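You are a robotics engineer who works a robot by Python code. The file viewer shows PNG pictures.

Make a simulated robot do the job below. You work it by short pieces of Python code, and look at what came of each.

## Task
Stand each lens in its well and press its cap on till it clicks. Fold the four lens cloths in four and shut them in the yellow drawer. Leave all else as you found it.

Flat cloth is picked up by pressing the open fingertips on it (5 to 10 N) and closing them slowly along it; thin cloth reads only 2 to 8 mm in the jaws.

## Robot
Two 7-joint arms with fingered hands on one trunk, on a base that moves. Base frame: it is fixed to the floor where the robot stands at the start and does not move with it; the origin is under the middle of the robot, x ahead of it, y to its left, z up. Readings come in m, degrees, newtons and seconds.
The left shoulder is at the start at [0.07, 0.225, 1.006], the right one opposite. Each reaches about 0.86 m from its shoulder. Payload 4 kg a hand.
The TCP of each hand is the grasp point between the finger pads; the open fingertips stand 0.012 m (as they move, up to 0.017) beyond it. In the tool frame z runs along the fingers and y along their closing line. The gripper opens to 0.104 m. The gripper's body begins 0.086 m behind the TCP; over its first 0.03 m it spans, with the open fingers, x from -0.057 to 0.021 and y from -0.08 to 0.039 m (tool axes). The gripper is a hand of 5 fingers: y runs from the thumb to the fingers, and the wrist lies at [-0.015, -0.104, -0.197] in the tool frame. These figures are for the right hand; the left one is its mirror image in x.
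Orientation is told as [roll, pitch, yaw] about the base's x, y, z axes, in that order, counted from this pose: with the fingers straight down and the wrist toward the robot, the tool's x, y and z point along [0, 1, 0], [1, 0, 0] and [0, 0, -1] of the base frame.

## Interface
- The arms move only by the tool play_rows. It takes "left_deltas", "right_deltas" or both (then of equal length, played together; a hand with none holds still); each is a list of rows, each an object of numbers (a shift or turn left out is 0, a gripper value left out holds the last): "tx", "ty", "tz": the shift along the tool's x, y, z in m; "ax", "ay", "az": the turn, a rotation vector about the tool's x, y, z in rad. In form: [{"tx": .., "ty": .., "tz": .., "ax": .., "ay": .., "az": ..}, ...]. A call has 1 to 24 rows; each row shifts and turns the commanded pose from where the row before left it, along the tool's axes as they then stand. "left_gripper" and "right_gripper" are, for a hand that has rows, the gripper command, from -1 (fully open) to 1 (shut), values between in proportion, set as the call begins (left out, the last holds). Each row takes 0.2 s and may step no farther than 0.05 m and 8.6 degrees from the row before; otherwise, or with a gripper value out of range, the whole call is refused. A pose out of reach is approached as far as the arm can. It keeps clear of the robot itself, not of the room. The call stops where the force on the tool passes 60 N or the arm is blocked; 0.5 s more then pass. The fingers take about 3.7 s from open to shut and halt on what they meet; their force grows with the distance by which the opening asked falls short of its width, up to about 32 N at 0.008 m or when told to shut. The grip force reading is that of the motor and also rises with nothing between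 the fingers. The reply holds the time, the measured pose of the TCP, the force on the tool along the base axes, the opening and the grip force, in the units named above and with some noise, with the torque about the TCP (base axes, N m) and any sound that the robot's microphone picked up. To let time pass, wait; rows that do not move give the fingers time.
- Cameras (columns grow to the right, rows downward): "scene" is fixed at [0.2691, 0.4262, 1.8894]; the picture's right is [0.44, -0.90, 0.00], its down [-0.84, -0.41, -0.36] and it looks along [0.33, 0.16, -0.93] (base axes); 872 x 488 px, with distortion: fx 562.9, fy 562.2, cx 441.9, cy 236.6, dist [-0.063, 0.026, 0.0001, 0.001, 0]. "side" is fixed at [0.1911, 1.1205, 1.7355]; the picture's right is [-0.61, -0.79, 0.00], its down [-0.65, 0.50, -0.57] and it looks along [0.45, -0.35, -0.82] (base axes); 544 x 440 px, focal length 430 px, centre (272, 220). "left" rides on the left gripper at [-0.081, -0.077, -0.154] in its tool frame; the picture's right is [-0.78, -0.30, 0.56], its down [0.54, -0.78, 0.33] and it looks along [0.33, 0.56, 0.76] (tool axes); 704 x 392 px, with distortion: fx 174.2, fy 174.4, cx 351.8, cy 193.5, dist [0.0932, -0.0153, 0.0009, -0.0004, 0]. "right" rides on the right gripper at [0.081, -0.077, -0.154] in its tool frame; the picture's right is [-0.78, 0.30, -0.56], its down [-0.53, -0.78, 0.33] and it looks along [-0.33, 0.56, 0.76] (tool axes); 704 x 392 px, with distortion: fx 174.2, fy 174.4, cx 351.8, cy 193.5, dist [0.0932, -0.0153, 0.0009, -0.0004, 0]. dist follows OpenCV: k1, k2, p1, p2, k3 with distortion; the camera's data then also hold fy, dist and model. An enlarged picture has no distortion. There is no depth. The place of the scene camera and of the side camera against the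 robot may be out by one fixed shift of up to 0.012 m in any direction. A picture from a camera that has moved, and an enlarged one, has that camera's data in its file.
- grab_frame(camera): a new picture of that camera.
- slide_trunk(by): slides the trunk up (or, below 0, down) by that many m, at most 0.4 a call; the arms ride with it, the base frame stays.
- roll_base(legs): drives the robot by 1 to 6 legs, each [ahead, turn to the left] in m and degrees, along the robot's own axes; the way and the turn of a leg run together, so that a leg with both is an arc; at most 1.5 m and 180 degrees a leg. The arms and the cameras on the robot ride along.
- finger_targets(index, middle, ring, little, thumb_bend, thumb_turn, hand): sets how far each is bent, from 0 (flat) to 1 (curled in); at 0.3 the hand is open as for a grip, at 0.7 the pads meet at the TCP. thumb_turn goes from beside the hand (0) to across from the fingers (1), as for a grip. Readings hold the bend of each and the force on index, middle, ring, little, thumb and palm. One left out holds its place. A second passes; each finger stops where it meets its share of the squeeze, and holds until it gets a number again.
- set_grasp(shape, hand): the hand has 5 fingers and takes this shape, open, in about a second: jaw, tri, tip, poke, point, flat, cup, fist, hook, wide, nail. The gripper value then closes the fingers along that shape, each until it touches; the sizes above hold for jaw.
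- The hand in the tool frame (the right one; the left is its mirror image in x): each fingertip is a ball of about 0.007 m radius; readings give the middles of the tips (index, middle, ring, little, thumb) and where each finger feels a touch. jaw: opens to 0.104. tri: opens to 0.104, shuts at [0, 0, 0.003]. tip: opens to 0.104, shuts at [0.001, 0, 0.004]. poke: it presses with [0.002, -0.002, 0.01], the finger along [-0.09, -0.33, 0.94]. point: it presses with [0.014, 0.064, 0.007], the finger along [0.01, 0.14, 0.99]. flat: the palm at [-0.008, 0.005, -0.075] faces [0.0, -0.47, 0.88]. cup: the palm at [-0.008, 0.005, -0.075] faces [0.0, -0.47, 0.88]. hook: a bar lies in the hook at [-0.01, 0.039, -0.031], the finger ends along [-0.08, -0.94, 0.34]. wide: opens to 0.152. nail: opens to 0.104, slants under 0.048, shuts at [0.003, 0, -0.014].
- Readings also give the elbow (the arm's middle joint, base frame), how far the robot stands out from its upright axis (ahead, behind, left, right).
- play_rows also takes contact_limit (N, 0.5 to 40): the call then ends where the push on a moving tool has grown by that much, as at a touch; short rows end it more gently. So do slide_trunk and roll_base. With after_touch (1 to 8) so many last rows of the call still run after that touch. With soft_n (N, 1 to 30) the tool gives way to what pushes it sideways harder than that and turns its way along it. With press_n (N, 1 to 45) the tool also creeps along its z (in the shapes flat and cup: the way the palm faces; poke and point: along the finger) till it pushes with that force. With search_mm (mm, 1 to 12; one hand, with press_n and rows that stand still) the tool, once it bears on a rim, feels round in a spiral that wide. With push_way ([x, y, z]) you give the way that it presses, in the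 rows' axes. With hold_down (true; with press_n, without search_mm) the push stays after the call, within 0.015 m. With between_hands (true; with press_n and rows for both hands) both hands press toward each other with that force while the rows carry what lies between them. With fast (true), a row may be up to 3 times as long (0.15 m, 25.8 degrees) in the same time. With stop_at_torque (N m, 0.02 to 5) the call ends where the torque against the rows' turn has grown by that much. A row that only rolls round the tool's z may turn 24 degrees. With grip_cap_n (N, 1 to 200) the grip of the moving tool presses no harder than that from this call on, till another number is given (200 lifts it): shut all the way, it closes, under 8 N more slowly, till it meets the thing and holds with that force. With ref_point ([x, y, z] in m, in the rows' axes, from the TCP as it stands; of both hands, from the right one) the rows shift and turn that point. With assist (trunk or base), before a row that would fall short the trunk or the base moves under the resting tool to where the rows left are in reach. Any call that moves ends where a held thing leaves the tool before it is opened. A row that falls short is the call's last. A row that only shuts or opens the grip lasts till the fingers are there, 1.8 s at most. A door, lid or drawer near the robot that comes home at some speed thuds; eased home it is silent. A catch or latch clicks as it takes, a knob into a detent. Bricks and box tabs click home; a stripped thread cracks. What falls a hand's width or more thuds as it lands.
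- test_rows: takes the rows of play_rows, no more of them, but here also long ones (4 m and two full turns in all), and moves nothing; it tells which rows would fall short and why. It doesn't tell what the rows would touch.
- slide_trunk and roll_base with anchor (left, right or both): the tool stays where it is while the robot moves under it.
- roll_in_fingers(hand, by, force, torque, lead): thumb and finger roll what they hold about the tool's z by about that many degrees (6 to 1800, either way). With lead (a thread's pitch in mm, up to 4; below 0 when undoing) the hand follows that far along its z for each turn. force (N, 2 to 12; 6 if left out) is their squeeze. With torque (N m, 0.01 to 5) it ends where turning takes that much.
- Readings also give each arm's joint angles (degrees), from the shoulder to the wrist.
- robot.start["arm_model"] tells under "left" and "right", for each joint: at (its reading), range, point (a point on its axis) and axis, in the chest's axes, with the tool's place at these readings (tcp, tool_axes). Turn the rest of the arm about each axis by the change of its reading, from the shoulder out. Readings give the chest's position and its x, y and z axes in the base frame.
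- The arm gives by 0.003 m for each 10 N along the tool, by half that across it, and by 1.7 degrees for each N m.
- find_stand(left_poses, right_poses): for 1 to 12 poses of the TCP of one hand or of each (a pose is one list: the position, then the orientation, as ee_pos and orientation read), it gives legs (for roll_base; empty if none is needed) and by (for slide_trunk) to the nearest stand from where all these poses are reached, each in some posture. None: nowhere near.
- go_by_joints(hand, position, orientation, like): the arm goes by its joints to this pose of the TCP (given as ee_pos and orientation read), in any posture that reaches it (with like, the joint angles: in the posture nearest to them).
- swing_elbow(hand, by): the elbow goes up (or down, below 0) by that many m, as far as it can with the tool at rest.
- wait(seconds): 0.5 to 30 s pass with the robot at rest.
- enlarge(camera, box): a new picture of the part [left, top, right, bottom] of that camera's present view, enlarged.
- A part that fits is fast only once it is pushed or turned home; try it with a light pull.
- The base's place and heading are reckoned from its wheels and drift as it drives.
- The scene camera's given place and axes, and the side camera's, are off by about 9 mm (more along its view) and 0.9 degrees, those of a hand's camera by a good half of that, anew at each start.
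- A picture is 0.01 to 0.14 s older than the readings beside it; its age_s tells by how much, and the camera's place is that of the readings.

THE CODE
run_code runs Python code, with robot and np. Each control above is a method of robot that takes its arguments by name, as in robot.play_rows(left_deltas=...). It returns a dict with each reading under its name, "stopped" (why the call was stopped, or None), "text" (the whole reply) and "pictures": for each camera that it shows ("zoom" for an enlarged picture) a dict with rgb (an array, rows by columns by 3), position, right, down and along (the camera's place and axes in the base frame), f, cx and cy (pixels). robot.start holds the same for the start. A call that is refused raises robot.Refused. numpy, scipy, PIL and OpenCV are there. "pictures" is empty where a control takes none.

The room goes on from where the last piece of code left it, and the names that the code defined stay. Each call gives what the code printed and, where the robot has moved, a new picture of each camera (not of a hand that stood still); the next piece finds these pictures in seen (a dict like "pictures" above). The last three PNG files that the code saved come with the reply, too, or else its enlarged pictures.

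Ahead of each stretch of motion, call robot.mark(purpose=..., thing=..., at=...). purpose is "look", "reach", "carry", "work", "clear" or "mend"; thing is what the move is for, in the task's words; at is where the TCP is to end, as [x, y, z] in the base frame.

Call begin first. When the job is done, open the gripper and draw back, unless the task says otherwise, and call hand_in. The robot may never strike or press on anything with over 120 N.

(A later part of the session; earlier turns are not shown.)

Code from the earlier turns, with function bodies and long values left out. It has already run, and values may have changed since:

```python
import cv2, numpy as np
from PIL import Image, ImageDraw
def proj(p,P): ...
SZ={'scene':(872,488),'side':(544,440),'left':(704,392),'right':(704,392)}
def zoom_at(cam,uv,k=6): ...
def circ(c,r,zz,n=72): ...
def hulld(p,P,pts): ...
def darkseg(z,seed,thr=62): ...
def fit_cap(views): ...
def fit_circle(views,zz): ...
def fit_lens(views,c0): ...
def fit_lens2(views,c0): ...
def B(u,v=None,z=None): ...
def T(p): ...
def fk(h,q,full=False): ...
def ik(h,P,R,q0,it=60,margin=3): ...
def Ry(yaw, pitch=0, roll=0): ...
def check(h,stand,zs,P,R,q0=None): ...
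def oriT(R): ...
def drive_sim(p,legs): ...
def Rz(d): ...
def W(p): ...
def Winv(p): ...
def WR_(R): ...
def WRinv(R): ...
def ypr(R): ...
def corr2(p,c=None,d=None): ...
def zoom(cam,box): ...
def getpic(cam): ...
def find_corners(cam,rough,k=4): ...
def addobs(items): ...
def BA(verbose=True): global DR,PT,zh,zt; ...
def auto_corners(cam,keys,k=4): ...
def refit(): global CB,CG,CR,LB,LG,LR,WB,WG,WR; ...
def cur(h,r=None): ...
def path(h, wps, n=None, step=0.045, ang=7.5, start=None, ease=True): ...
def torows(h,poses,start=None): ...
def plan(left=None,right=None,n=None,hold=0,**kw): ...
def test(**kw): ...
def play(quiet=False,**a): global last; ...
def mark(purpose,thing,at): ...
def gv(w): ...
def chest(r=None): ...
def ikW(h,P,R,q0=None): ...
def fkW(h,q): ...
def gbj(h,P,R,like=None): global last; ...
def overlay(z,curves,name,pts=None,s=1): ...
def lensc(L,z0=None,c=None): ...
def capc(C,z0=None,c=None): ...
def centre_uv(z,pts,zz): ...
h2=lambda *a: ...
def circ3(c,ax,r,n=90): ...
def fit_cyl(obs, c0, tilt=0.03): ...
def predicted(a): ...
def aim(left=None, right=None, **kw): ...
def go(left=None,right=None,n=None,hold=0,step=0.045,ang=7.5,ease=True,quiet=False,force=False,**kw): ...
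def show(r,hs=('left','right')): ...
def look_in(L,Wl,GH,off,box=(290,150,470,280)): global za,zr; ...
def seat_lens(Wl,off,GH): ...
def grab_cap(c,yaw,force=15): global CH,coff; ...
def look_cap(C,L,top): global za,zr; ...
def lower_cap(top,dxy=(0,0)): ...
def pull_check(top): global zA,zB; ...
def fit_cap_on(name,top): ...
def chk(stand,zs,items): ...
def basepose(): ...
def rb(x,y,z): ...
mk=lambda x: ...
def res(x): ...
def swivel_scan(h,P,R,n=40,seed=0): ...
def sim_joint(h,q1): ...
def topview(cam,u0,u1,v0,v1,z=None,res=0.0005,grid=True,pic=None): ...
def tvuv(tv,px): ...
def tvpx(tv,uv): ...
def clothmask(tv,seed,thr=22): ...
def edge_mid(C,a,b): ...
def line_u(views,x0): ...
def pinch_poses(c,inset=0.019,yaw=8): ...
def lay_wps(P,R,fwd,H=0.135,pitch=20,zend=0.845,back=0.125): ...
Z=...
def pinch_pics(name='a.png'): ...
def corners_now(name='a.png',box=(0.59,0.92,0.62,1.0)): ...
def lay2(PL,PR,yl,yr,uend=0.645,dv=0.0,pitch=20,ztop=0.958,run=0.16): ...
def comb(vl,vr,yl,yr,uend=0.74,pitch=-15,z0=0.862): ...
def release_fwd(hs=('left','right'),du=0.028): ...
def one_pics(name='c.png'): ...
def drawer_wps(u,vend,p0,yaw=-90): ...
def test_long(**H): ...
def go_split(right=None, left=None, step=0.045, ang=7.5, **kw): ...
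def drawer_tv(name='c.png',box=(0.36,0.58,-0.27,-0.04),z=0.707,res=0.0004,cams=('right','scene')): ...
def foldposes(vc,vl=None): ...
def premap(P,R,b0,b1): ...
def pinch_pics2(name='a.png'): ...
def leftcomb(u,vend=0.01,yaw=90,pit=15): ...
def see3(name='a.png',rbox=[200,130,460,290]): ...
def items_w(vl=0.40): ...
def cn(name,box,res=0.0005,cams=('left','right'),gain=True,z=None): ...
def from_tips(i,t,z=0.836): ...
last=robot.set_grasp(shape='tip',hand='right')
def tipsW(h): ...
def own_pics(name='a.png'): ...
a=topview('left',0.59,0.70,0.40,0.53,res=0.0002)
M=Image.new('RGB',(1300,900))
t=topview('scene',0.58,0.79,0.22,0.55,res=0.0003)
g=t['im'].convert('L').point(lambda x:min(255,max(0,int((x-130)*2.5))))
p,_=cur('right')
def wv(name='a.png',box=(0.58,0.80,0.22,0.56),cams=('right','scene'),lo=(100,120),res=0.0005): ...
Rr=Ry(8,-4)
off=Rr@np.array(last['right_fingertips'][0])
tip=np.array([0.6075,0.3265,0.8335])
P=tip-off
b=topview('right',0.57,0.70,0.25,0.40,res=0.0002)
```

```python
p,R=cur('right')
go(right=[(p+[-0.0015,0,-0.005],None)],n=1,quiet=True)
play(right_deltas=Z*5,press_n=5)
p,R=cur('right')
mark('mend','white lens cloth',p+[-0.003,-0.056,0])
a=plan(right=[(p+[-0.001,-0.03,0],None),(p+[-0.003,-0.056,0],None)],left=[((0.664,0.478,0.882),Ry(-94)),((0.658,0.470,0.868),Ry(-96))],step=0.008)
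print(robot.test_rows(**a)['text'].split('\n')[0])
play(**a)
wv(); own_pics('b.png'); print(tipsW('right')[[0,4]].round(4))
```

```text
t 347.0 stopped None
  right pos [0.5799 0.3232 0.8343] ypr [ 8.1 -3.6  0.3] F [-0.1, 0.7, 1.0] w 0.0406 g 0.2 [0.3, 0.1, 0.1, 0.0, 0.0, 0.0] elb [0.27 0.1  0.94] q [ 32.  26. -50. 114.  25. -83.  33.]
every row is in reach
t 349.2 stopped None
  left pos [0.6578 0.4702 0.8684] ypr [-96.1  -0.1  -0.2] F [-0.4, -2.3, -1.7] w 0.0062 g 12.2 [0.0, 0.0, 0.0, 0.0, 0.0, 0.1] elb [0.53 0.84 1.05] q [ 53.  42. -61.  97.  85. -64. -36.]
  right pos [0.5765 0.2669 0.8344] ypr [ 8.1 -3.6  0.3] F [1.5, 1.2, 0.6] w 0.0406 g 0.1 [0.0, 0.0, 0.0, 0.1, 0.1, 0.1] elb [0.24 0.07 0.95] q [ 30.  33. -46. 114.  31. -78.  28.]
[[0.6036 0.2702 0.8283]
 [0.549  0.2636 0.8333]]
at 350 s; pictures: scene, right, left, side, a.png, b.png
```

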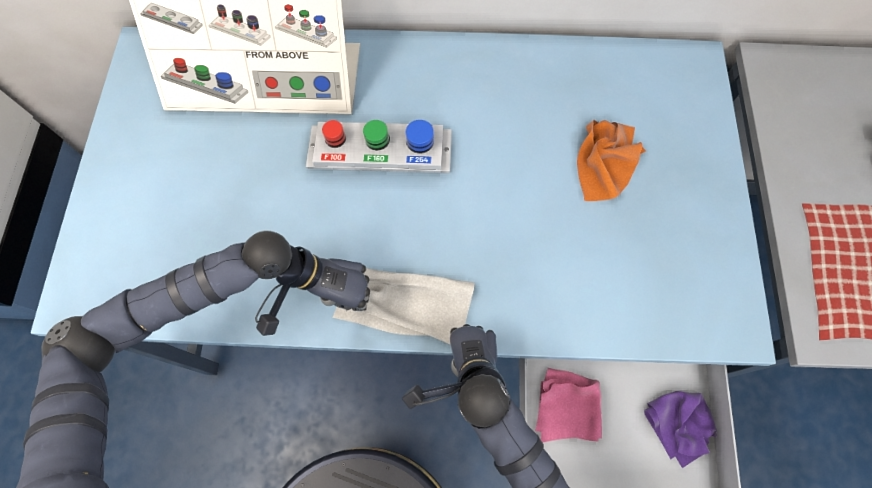

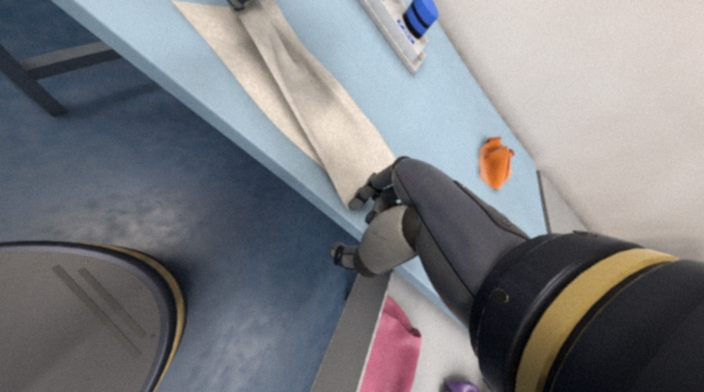

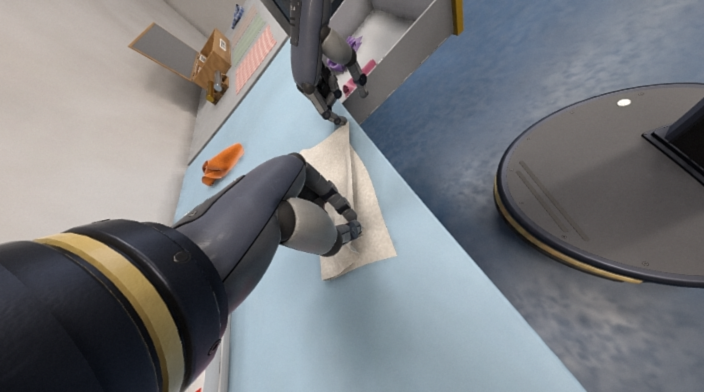

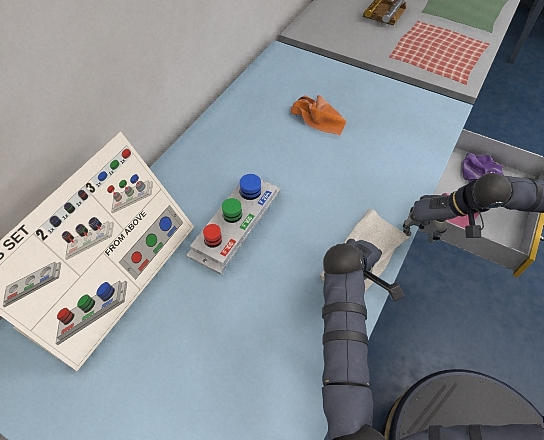

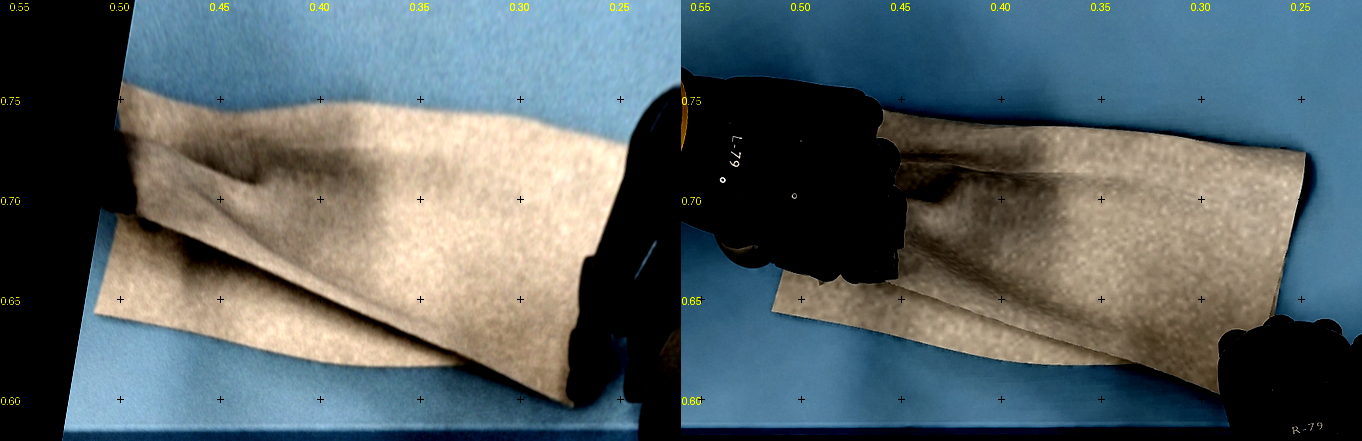

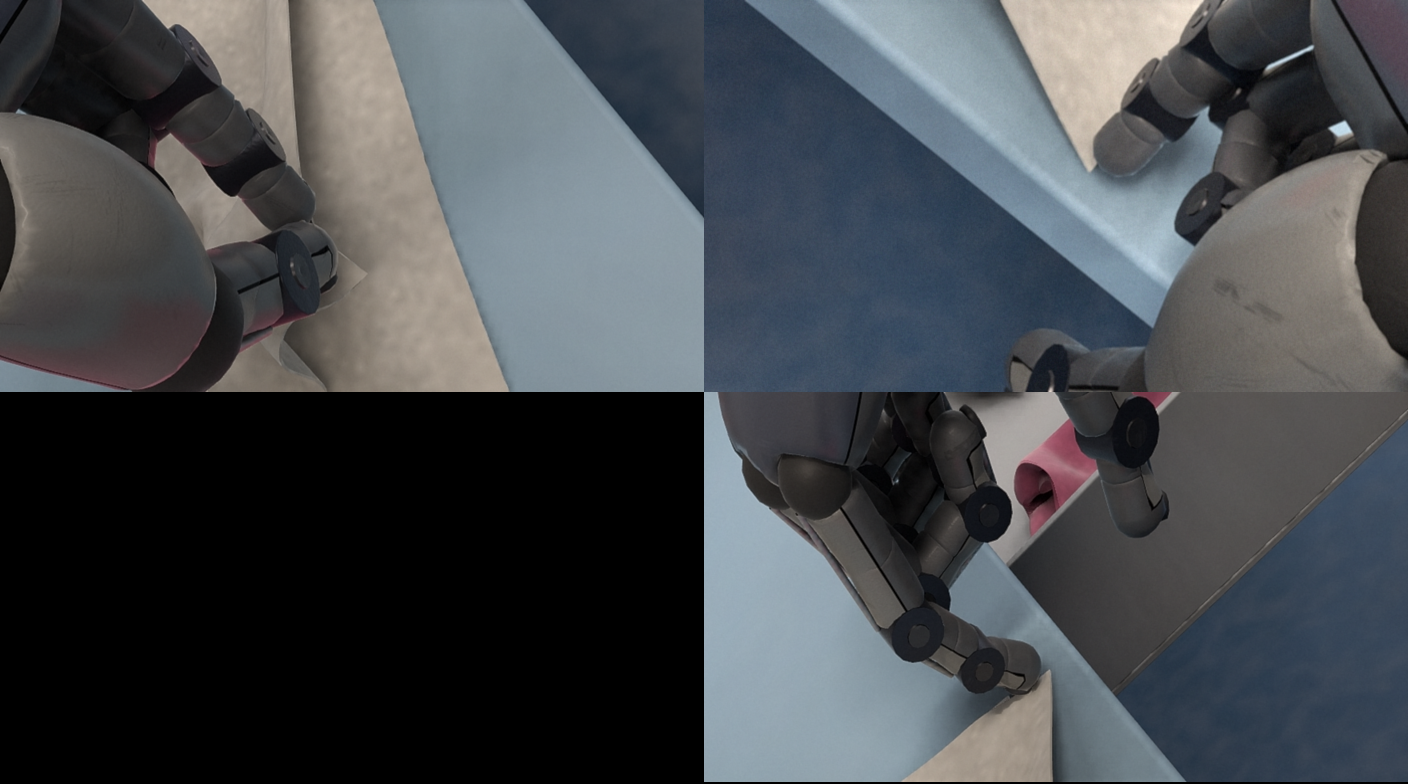

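```python
p,R=cur('right')
mark('mend','white lens cloth',(0.641,0.4765,0.836))
a=plan(right=[(p+[0.008,0,0],None)],left=[((0.644,0.475,0.853),Ry(-97)),((0.641,0.4765,0.837),Ry(-98))],step=0.008)
play(**a)
wv(); own_pics('b.png')
```

```text
t 351.8 stopped None
  left pos [0.6409 0.4767 0.8361] ypr [-98.    0.1   0.2] F [-0.1, 0.0, -1.2] w 0.0062 g 12.2 [0.1, 0.0, 0.0, 0.0, 0.0, 0.1] elb [0.52 0.85 1.03] q [ 49.  43. -62.  98.  83. -61. -39.]
  right pos [0.5846 0.2675 0.8344] ypr [ 8.1 -3.6  0.3] F [-0.1, 0.8, 0.3] w 0.0403 g 0.0 [0.1, 0.0, 0.0, 0.0, 0.1, 0.1] elb [0.25 0.07 0.95] q [ 31.  32. -46. 112.  31. -78.  28.]
at 356 s; pictures: scene, right, left, side, a.png, b.png
```

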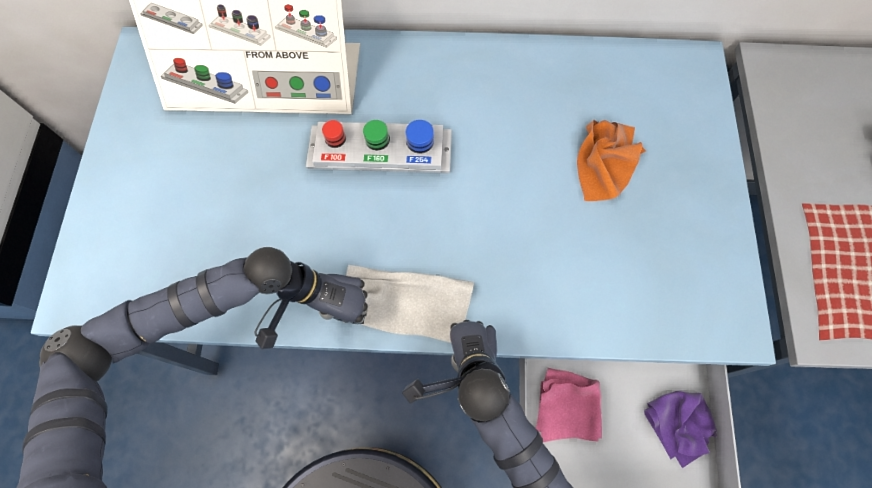

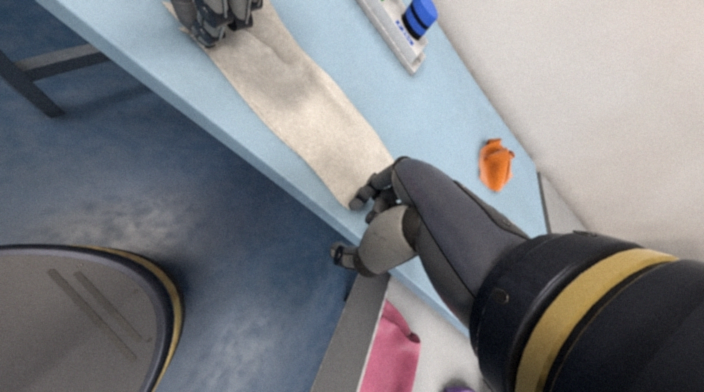

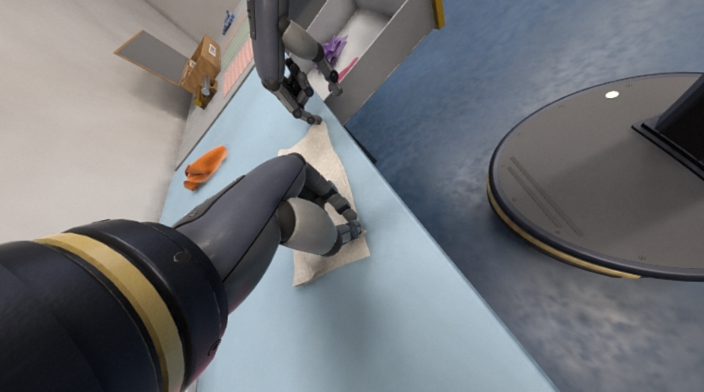

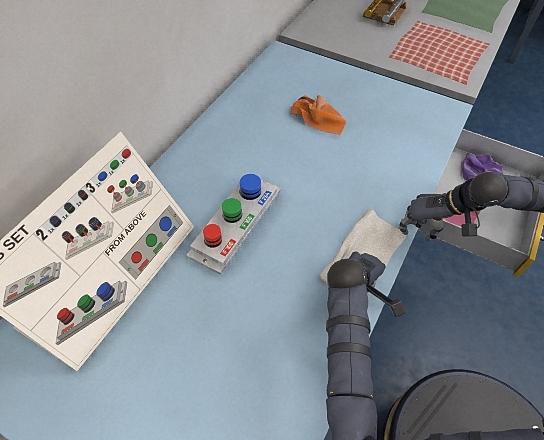

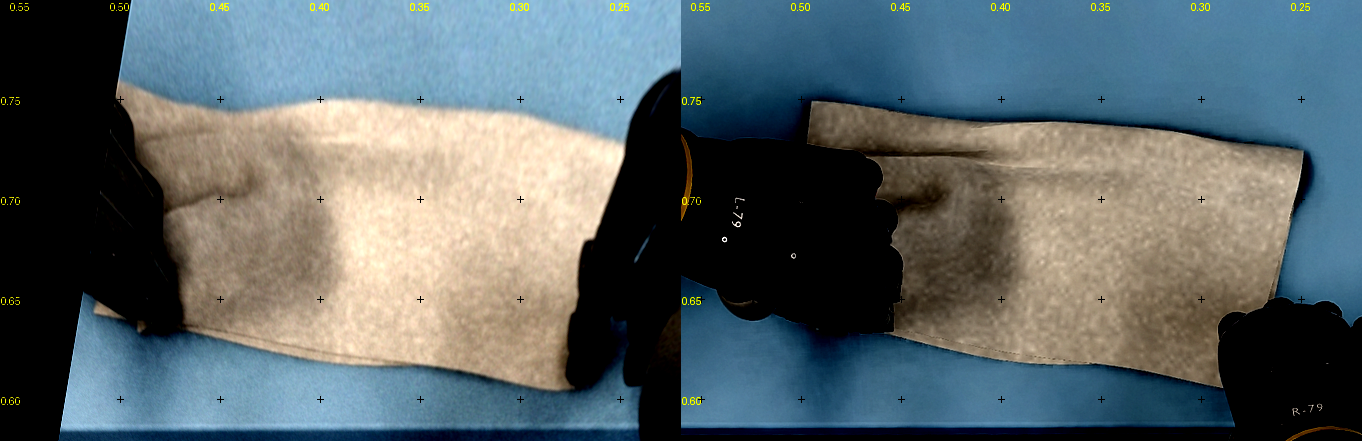

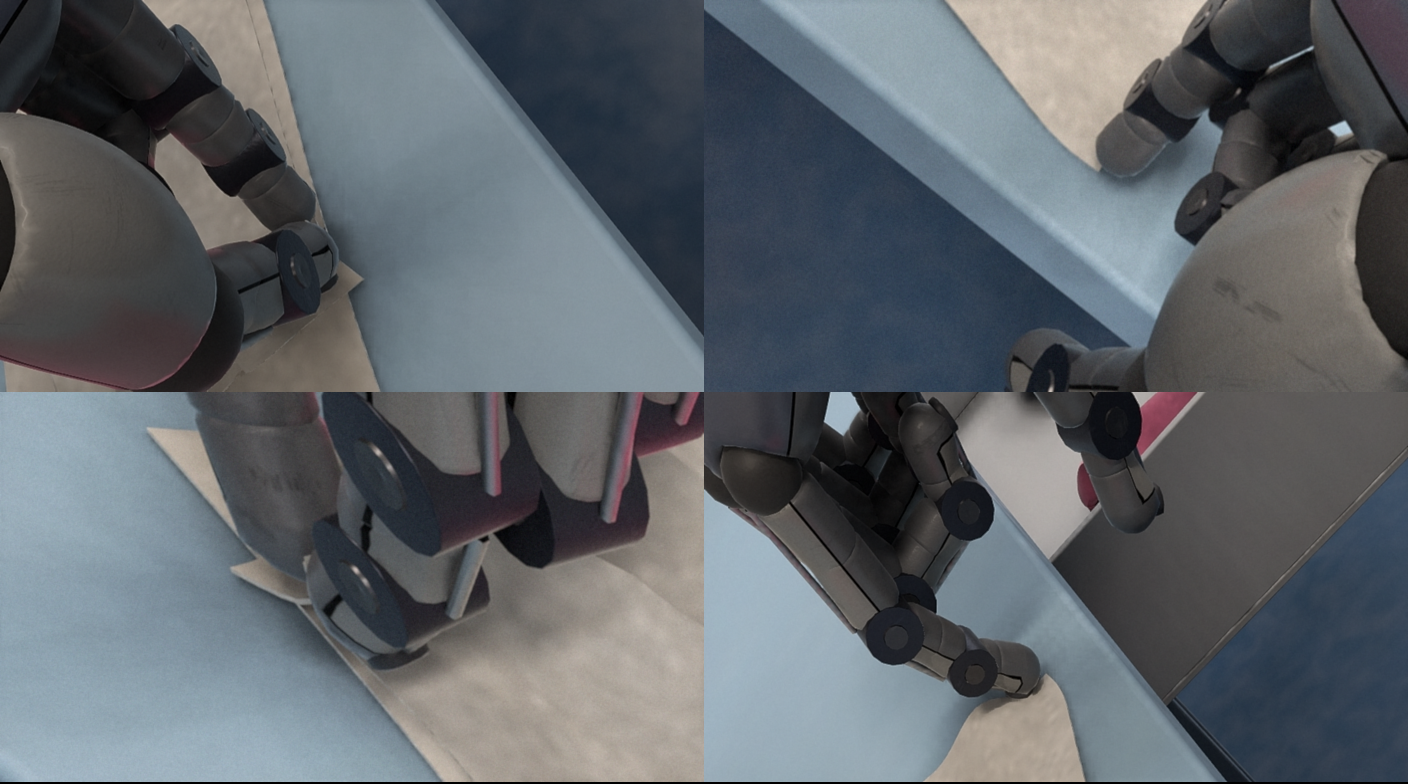

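```python
play(left_deltas=Z*3,press_n=4)
play(left_deltas=[{'ty':-0.0028}]*4,left_gripper=gv(0.028),press_n=4)
own_pics('b.png')
pl,_=cur('left'); pr,_=cur('right')
mark('clear','white lens cloth',(0.70,0.62,0.92))
go(left=[(pl+[0,0.003,0.025],None),((0.66,0.54,0.90),Ry(-75)),((0.70,0.64,0.92),Ry(-45))],right=[(pr+[0,0,0.02],None),((0.61,0.27,0.885),Ry(25,0)),((0.65,0.30,0.90),Ry(50))],step=0.035,left_gripper=gv(0.04))
wv(cams=('right','scene'))
```

```text
t 356.8 stopped None
  left pos [0.6414 0.4763 0.8316] ypr [-97.9   0.1   0.3] F [0.0, -0.9, 3.8] w 0.0062 g 12.5 [0.0, 0.1, 0.1, 0.1, 0.0, 0.1] elb [0.52 0.85 1.03] q [ 49.  43. -62.  98.  83. -61. -40.]
t 358.1 stopped None
  left pos [0.643  0.4871 0.8319] ypr [-98.    0.2   0.3] F [0.2, -2.7, 1.8] w 0.0276 g 11.0 [0.0, 0.0, 0.0, 0.0, 0.0, 0.1] elb [0.52 0.86 1.03] q [ 48.  44. -62.  98.  84. -61. -41.]
t 361.3 stopped None
  left pos [0.6995 0.6417 0.9165] ypr [-45.   -0.2   0.1] F [0.1, -1.0, -0.3] w 0.0409 g 0.0 [0.0, 0.1, 0.1, 0.0, 0.0, 0.0] elb [0.45 0.97 1.11] q [ 43.  71. -50. 116.  67. -55.  14.]
  right pos [0.6502 0.3007 0.9007] ypr [50.1 -0.5  0.1] F [0.0, 0.0, 0.0] w 0.04 g 0.1 [0.0, 0.0, 0.0, 0.0, 0.1, 0.1] elb [0.33 0.08 1.  ] q [ 49.  26. -47.  93.  65. -76. -20.]
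at 361 s; pictures: scene, right, left, side, b.png, a.png
```

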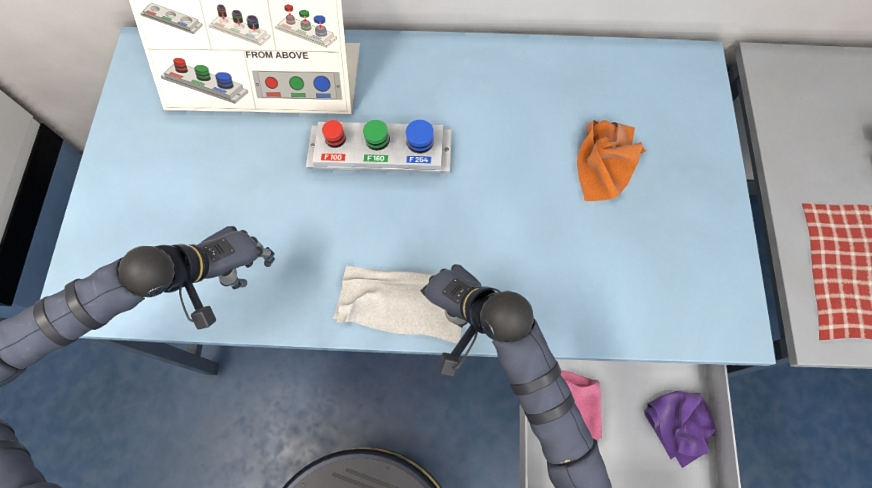

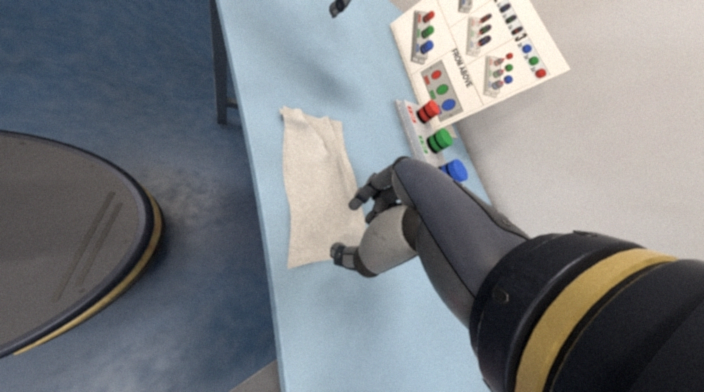

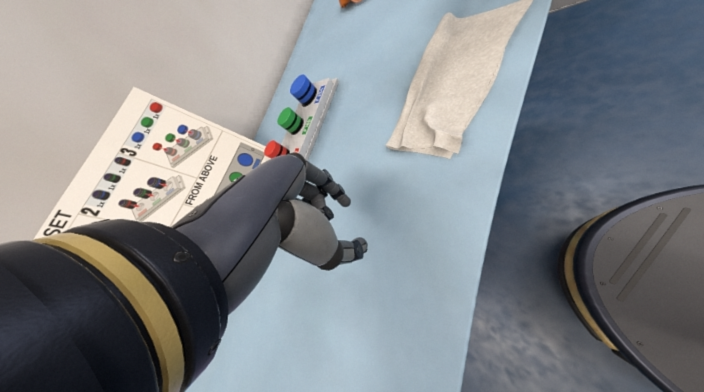

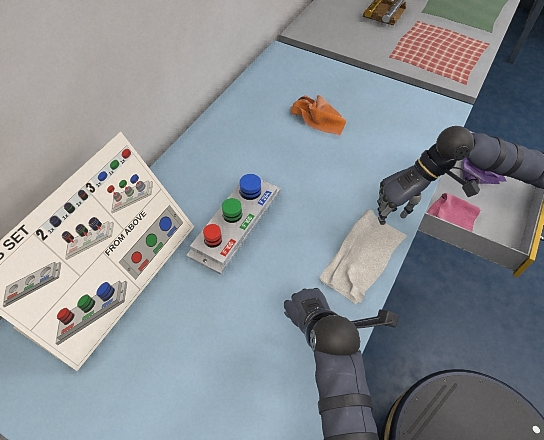

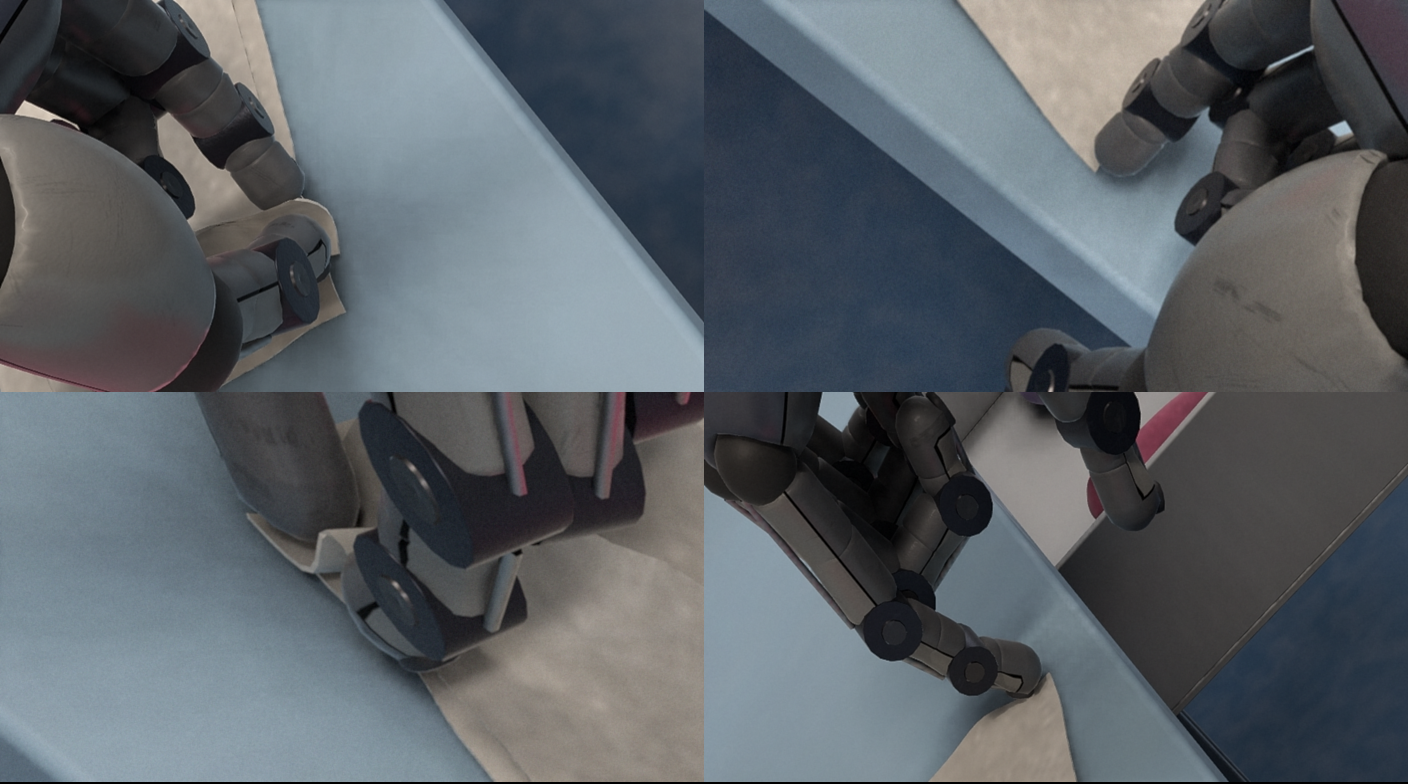

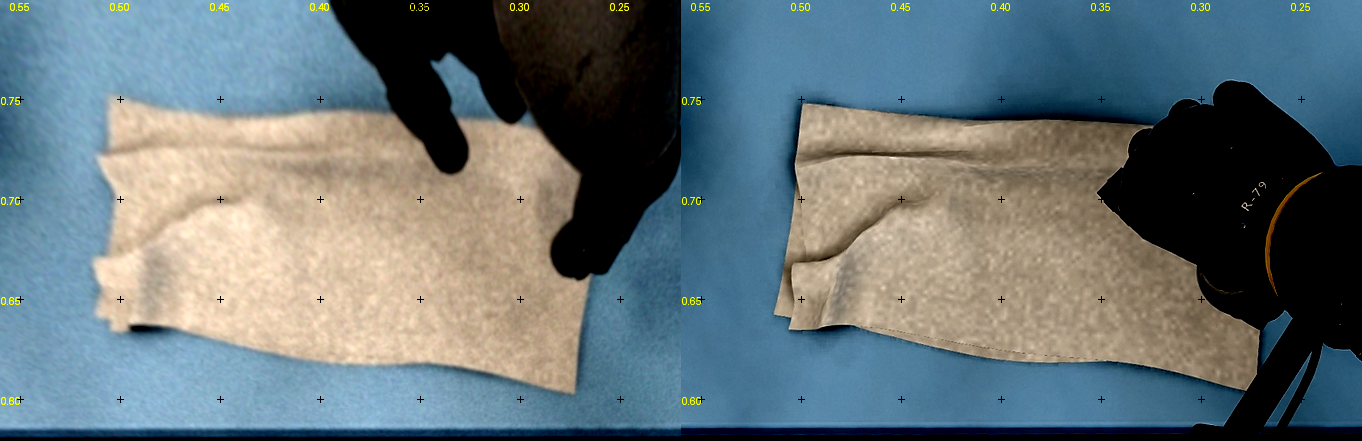

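```python
PC=np.array([0.679,0.3835,0.839])
mark('reach','white lens cloth',PC)
last=robot.set_grasp(shape='tri',hand='right')
go(right=[(PC+[-0.003,-0.01,0.03],Ry(80,0.3)),(PC,Ry(83,0.3))],right_gripper=gv(0.056),step=0.012,hold=1)
mark('work','white lens cloth',PC)
play(right_deltas=Z*6,press_n=8.5)
play(right_deltas=Z*2,right_gripper=gv(0.028),grip_cap_n=6,press_n=8)
one_pics('a.png'); wv('b.png',cams=('right','left'),lo=(100,100))
```

```text
t 364.9 stopped None
  right pos [0.6787 0.3826 0.8388] ypr [82.9  0.4 -0. ] F [1.3, 0.5, 0.1] w 0.0564 g 0.1 [0.0, 0.0, 0.1, 0.1, 0.0, 0.1] elb [0.39 0.16 1.01] q [ 54.   9. -53.  65.  77. -78. -60.]
t 366.3 stopped None
  right pos [0.6794 0.3831 0.8325] ypr [82.8  0.3 -0.3] F [1.6, -0.8, 8.7] w 0.0564 g 0.1 [0.1, 0.0, 0.0, 0.0, 0.0, 0.1] elb [0.39 0.16 1.01] q [ 54.   8. -53.  64.  77. -77. -61.]
t 368.0 stopped None
  right pos [0.6792 0.3833 0.8317] ypr [82.8  0.5 -0.2] F [2.3, -1.7, 6.2] w 0.0245 g 2.3 [0.0, 0.1, 0.0, 0.0, 0.0, 0.0] elb [0.39 0.16 1.01] q [ 53.   8. -53.  64.  77. -77. -61.]
at 368 s; pictures: scene, right, side, a.png, b.png
```

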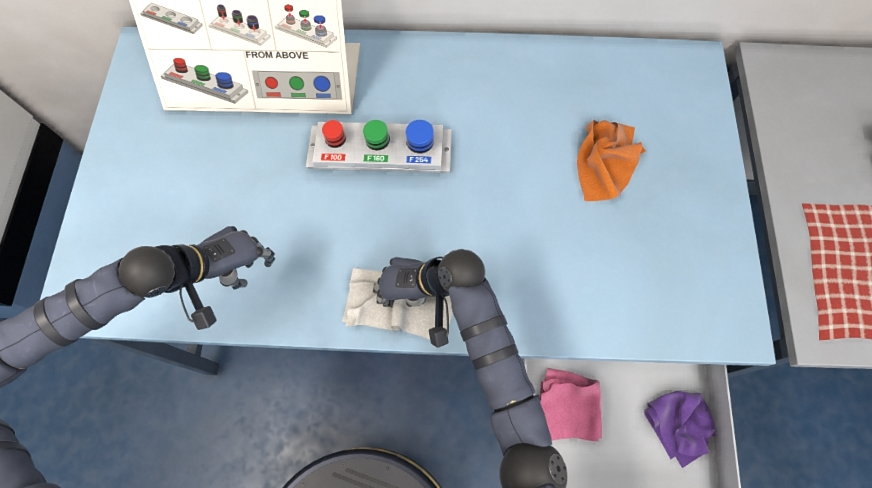

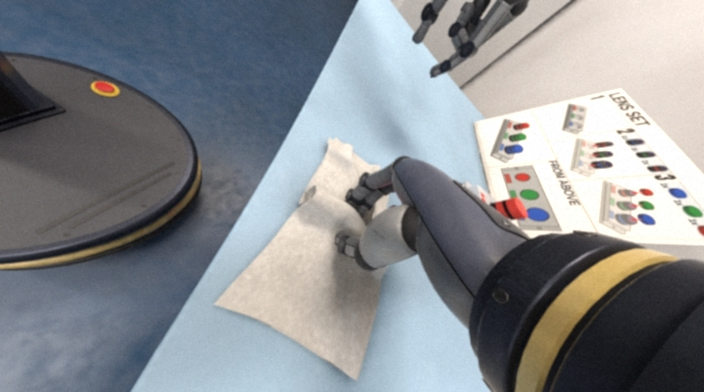

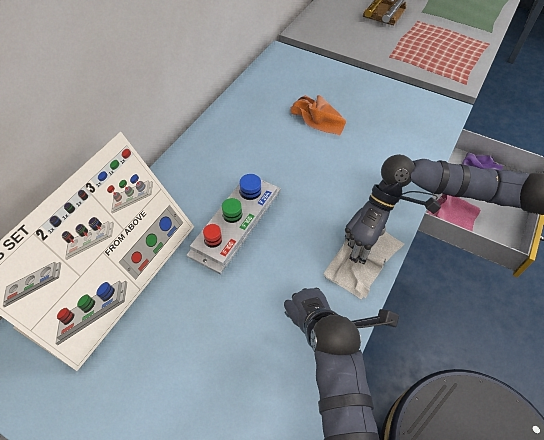

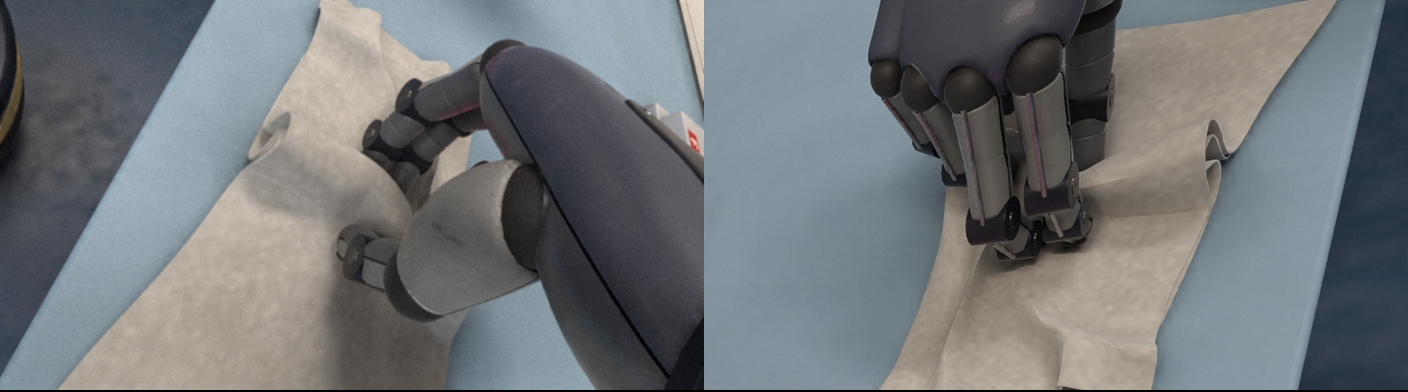

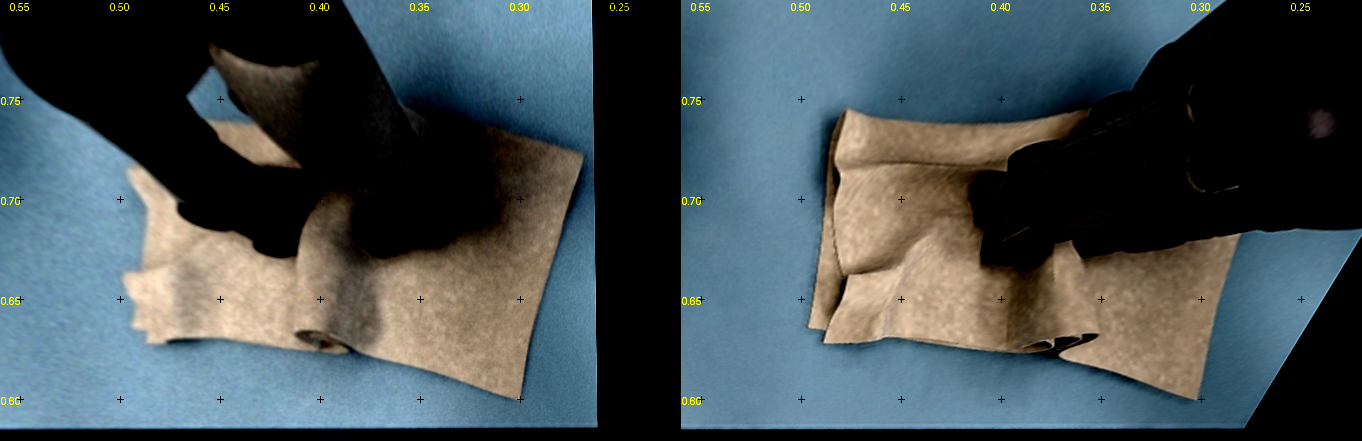

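```python
play(right_deltas=Z*3,right_gripper=1,grip_cap_n=16,press_n=8)
p,_=cur('right')
mark('work','white lens cloth',(p[0],p[1],0.965))
go(right=[(p+[0,0,0.03],None),((p[0]-0.01,p[1],0.965),Ry(88))],step=0.018,hold=2)
def hang_pics(name='a.png'):
    p=cur('right')[0]; M=Image.new('RGB',(1408,784))
    M.paste(Image.fromarray(zoom('right',[220,160,450,300])['rgb']).resize((704,392)),(0,0))
    for i,(c,k) in enumerate((('scene',6),('side',6),('left',3))):
        uv=proj(corr2(getpic(c)),B(p-[0,0,0.05])); W_,H_=SZ[c]
        if -40<uv[0]<W_+40 and -40<uv[1]<H_+40:
            im=Image.fromarray(zoom_at(c,uv,k)['rgb']); im.thumbnail((704,392)); M.paste(im,(704*((i+1)%2),392*((i+1)//2)))
    M.save(name)
hang_pics()
```

```text
t 369.4 stopped None
  right pos [0.6796 0.3838 0.8313] ypr [82.8  0.9 -0.3] F [2.1, 0.1, 8.6] w 0.0105 g 15.8 [0.0, 0.0, 0.1, 0.0, 0.0, 0.0] elb [0.39 0.16 1.01] q [ 53.   8. -53.  64.  77. -77. -62.]
t 371.9 stopped None
  right pos [0.6692 0.3831 0.9645] ypr [88.2 -0.7  0.5] F [0.0, -0.5, 0.8] w 0.0025 g 15.7 [0.0, 0.0, 0.0, 0.0, 0.0, 0.0] elb [0.42 0.15 1.06] q [ 64.   9. -49.  72.  82. -91. -53.]
at 373 s; pictures: scene, right, side, a.png
```

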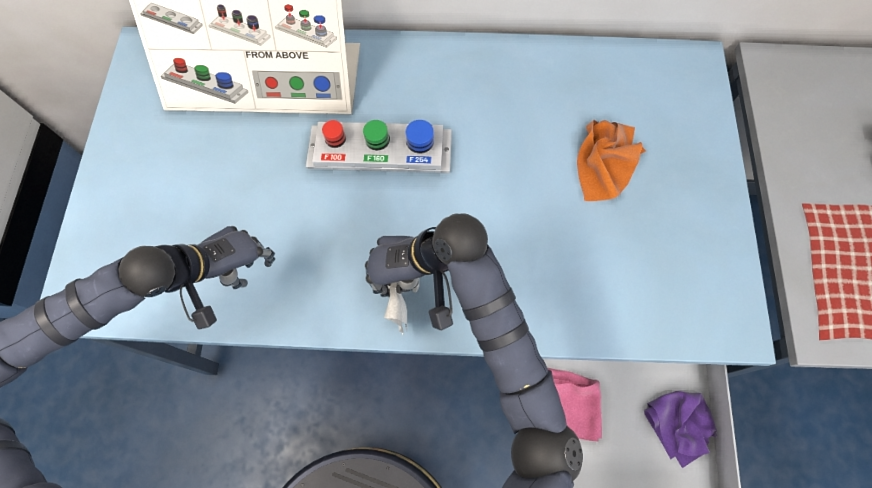

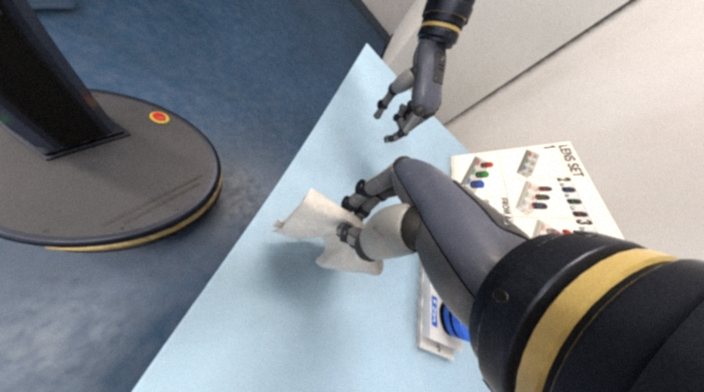

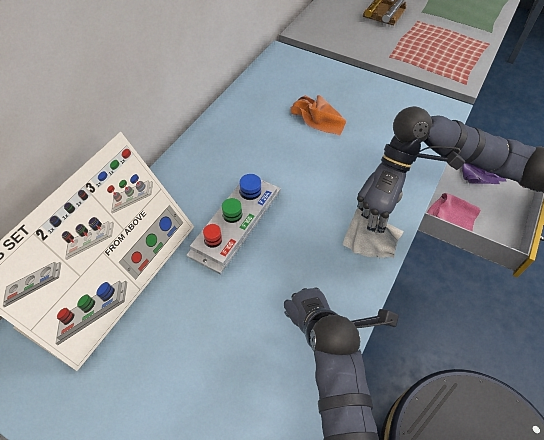

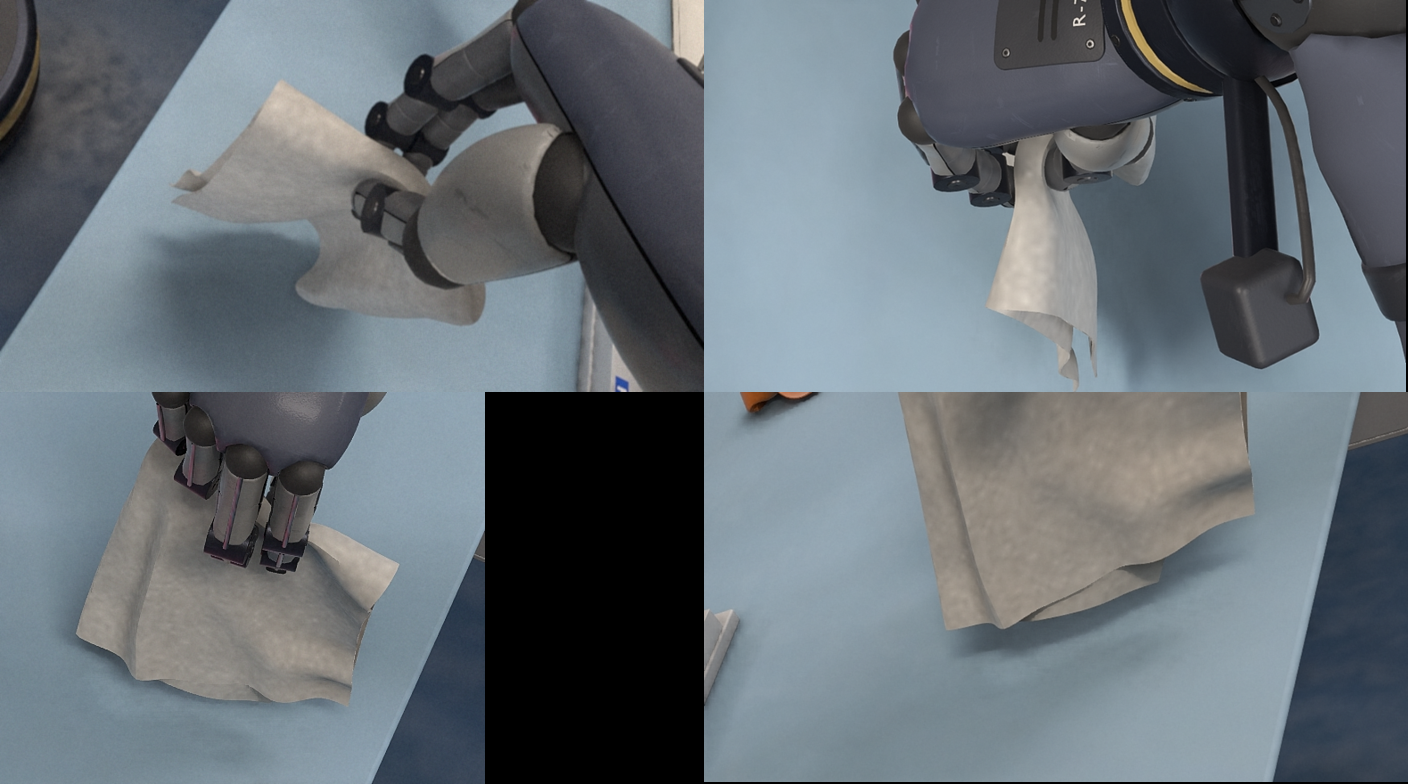

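```python
z=zoom('right',[260,170,400,290]); im=Image.fromarray(z['rgb']); print(im.size); im.save('a.png')
p,R=cur('right')
t=topview('right',p[0]-0.09,p[0]+0.09,p[1]-0.09,p[1]+0.07,z=p[2]-0.105,res=0.0003); t['im'].save('b.png'); print(p)
```

```text
(704, 390)
[0.6692 0.3831 0.9645]
at 373 s; pictures: a.png, b.png
```

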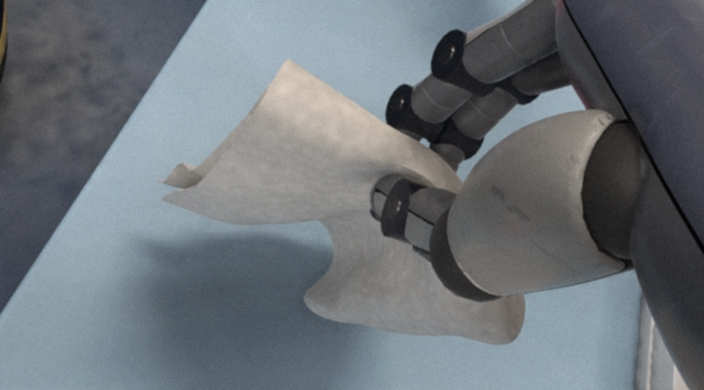

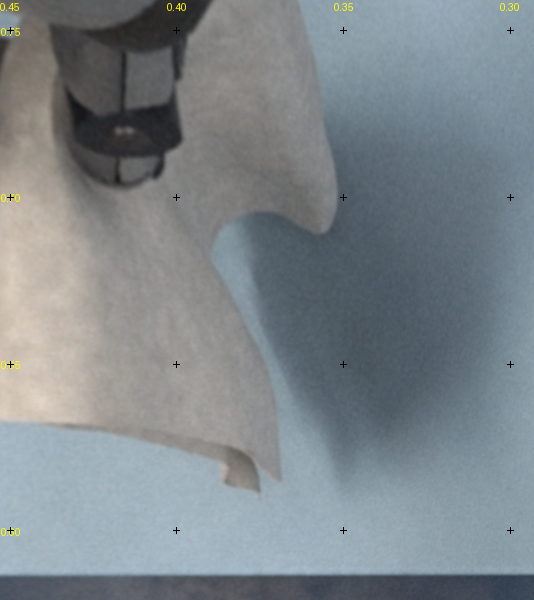

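```python
U=0.384
w=[((0.56,0.335,0.962),Ry(92)),((0.485,0.27,0.89),Ry(96)),((0.468,0.212,0.83),Ry(98,4)),((0.442,0.178,0.81),Ry(98,7)),((0.408,0.152,0.805),Ry(96,9)),((U+0.002,0.122,0.802),Ry(92,10))]
w2=[((U,0.085,0.772),Ry(90,10)),((U,0.052,0.735),Ry(90,10)),((U,0.012,0.723),Ry(90,10))]
test(right=w+w2,step=0.035)
mark('carry','white lens cloth',w2[-1][0])
go(right=w,step=0.028)
see3()
```

```text
{'right_deltas': 19} every row is in reach
right fingertips at the last pose, as now bent (base frame): [[0.326, 0.158, 0.718], [0.344, 0.163, 0.718], [0.368, 0.148, 0.783], [0.379, 0.152, 0.789], [0.34, 0.147, 0.717]]
t 376.7 stopped None
  right pos [0.3863 0.1222 0.8028] ypr [91.9 10.2 -0.5] F [2.9, 0.2, 0.8] w 0.0025 g 15.9 [0.0, 0.0, 0.0, 0.1, 0.1, 0.0] elb [ 0.1  -0.02  1.05] q [ 11.  64. -28.  99. 110. -81. -97.]
at 377 s; pictures: scene, right, side, a.png
```

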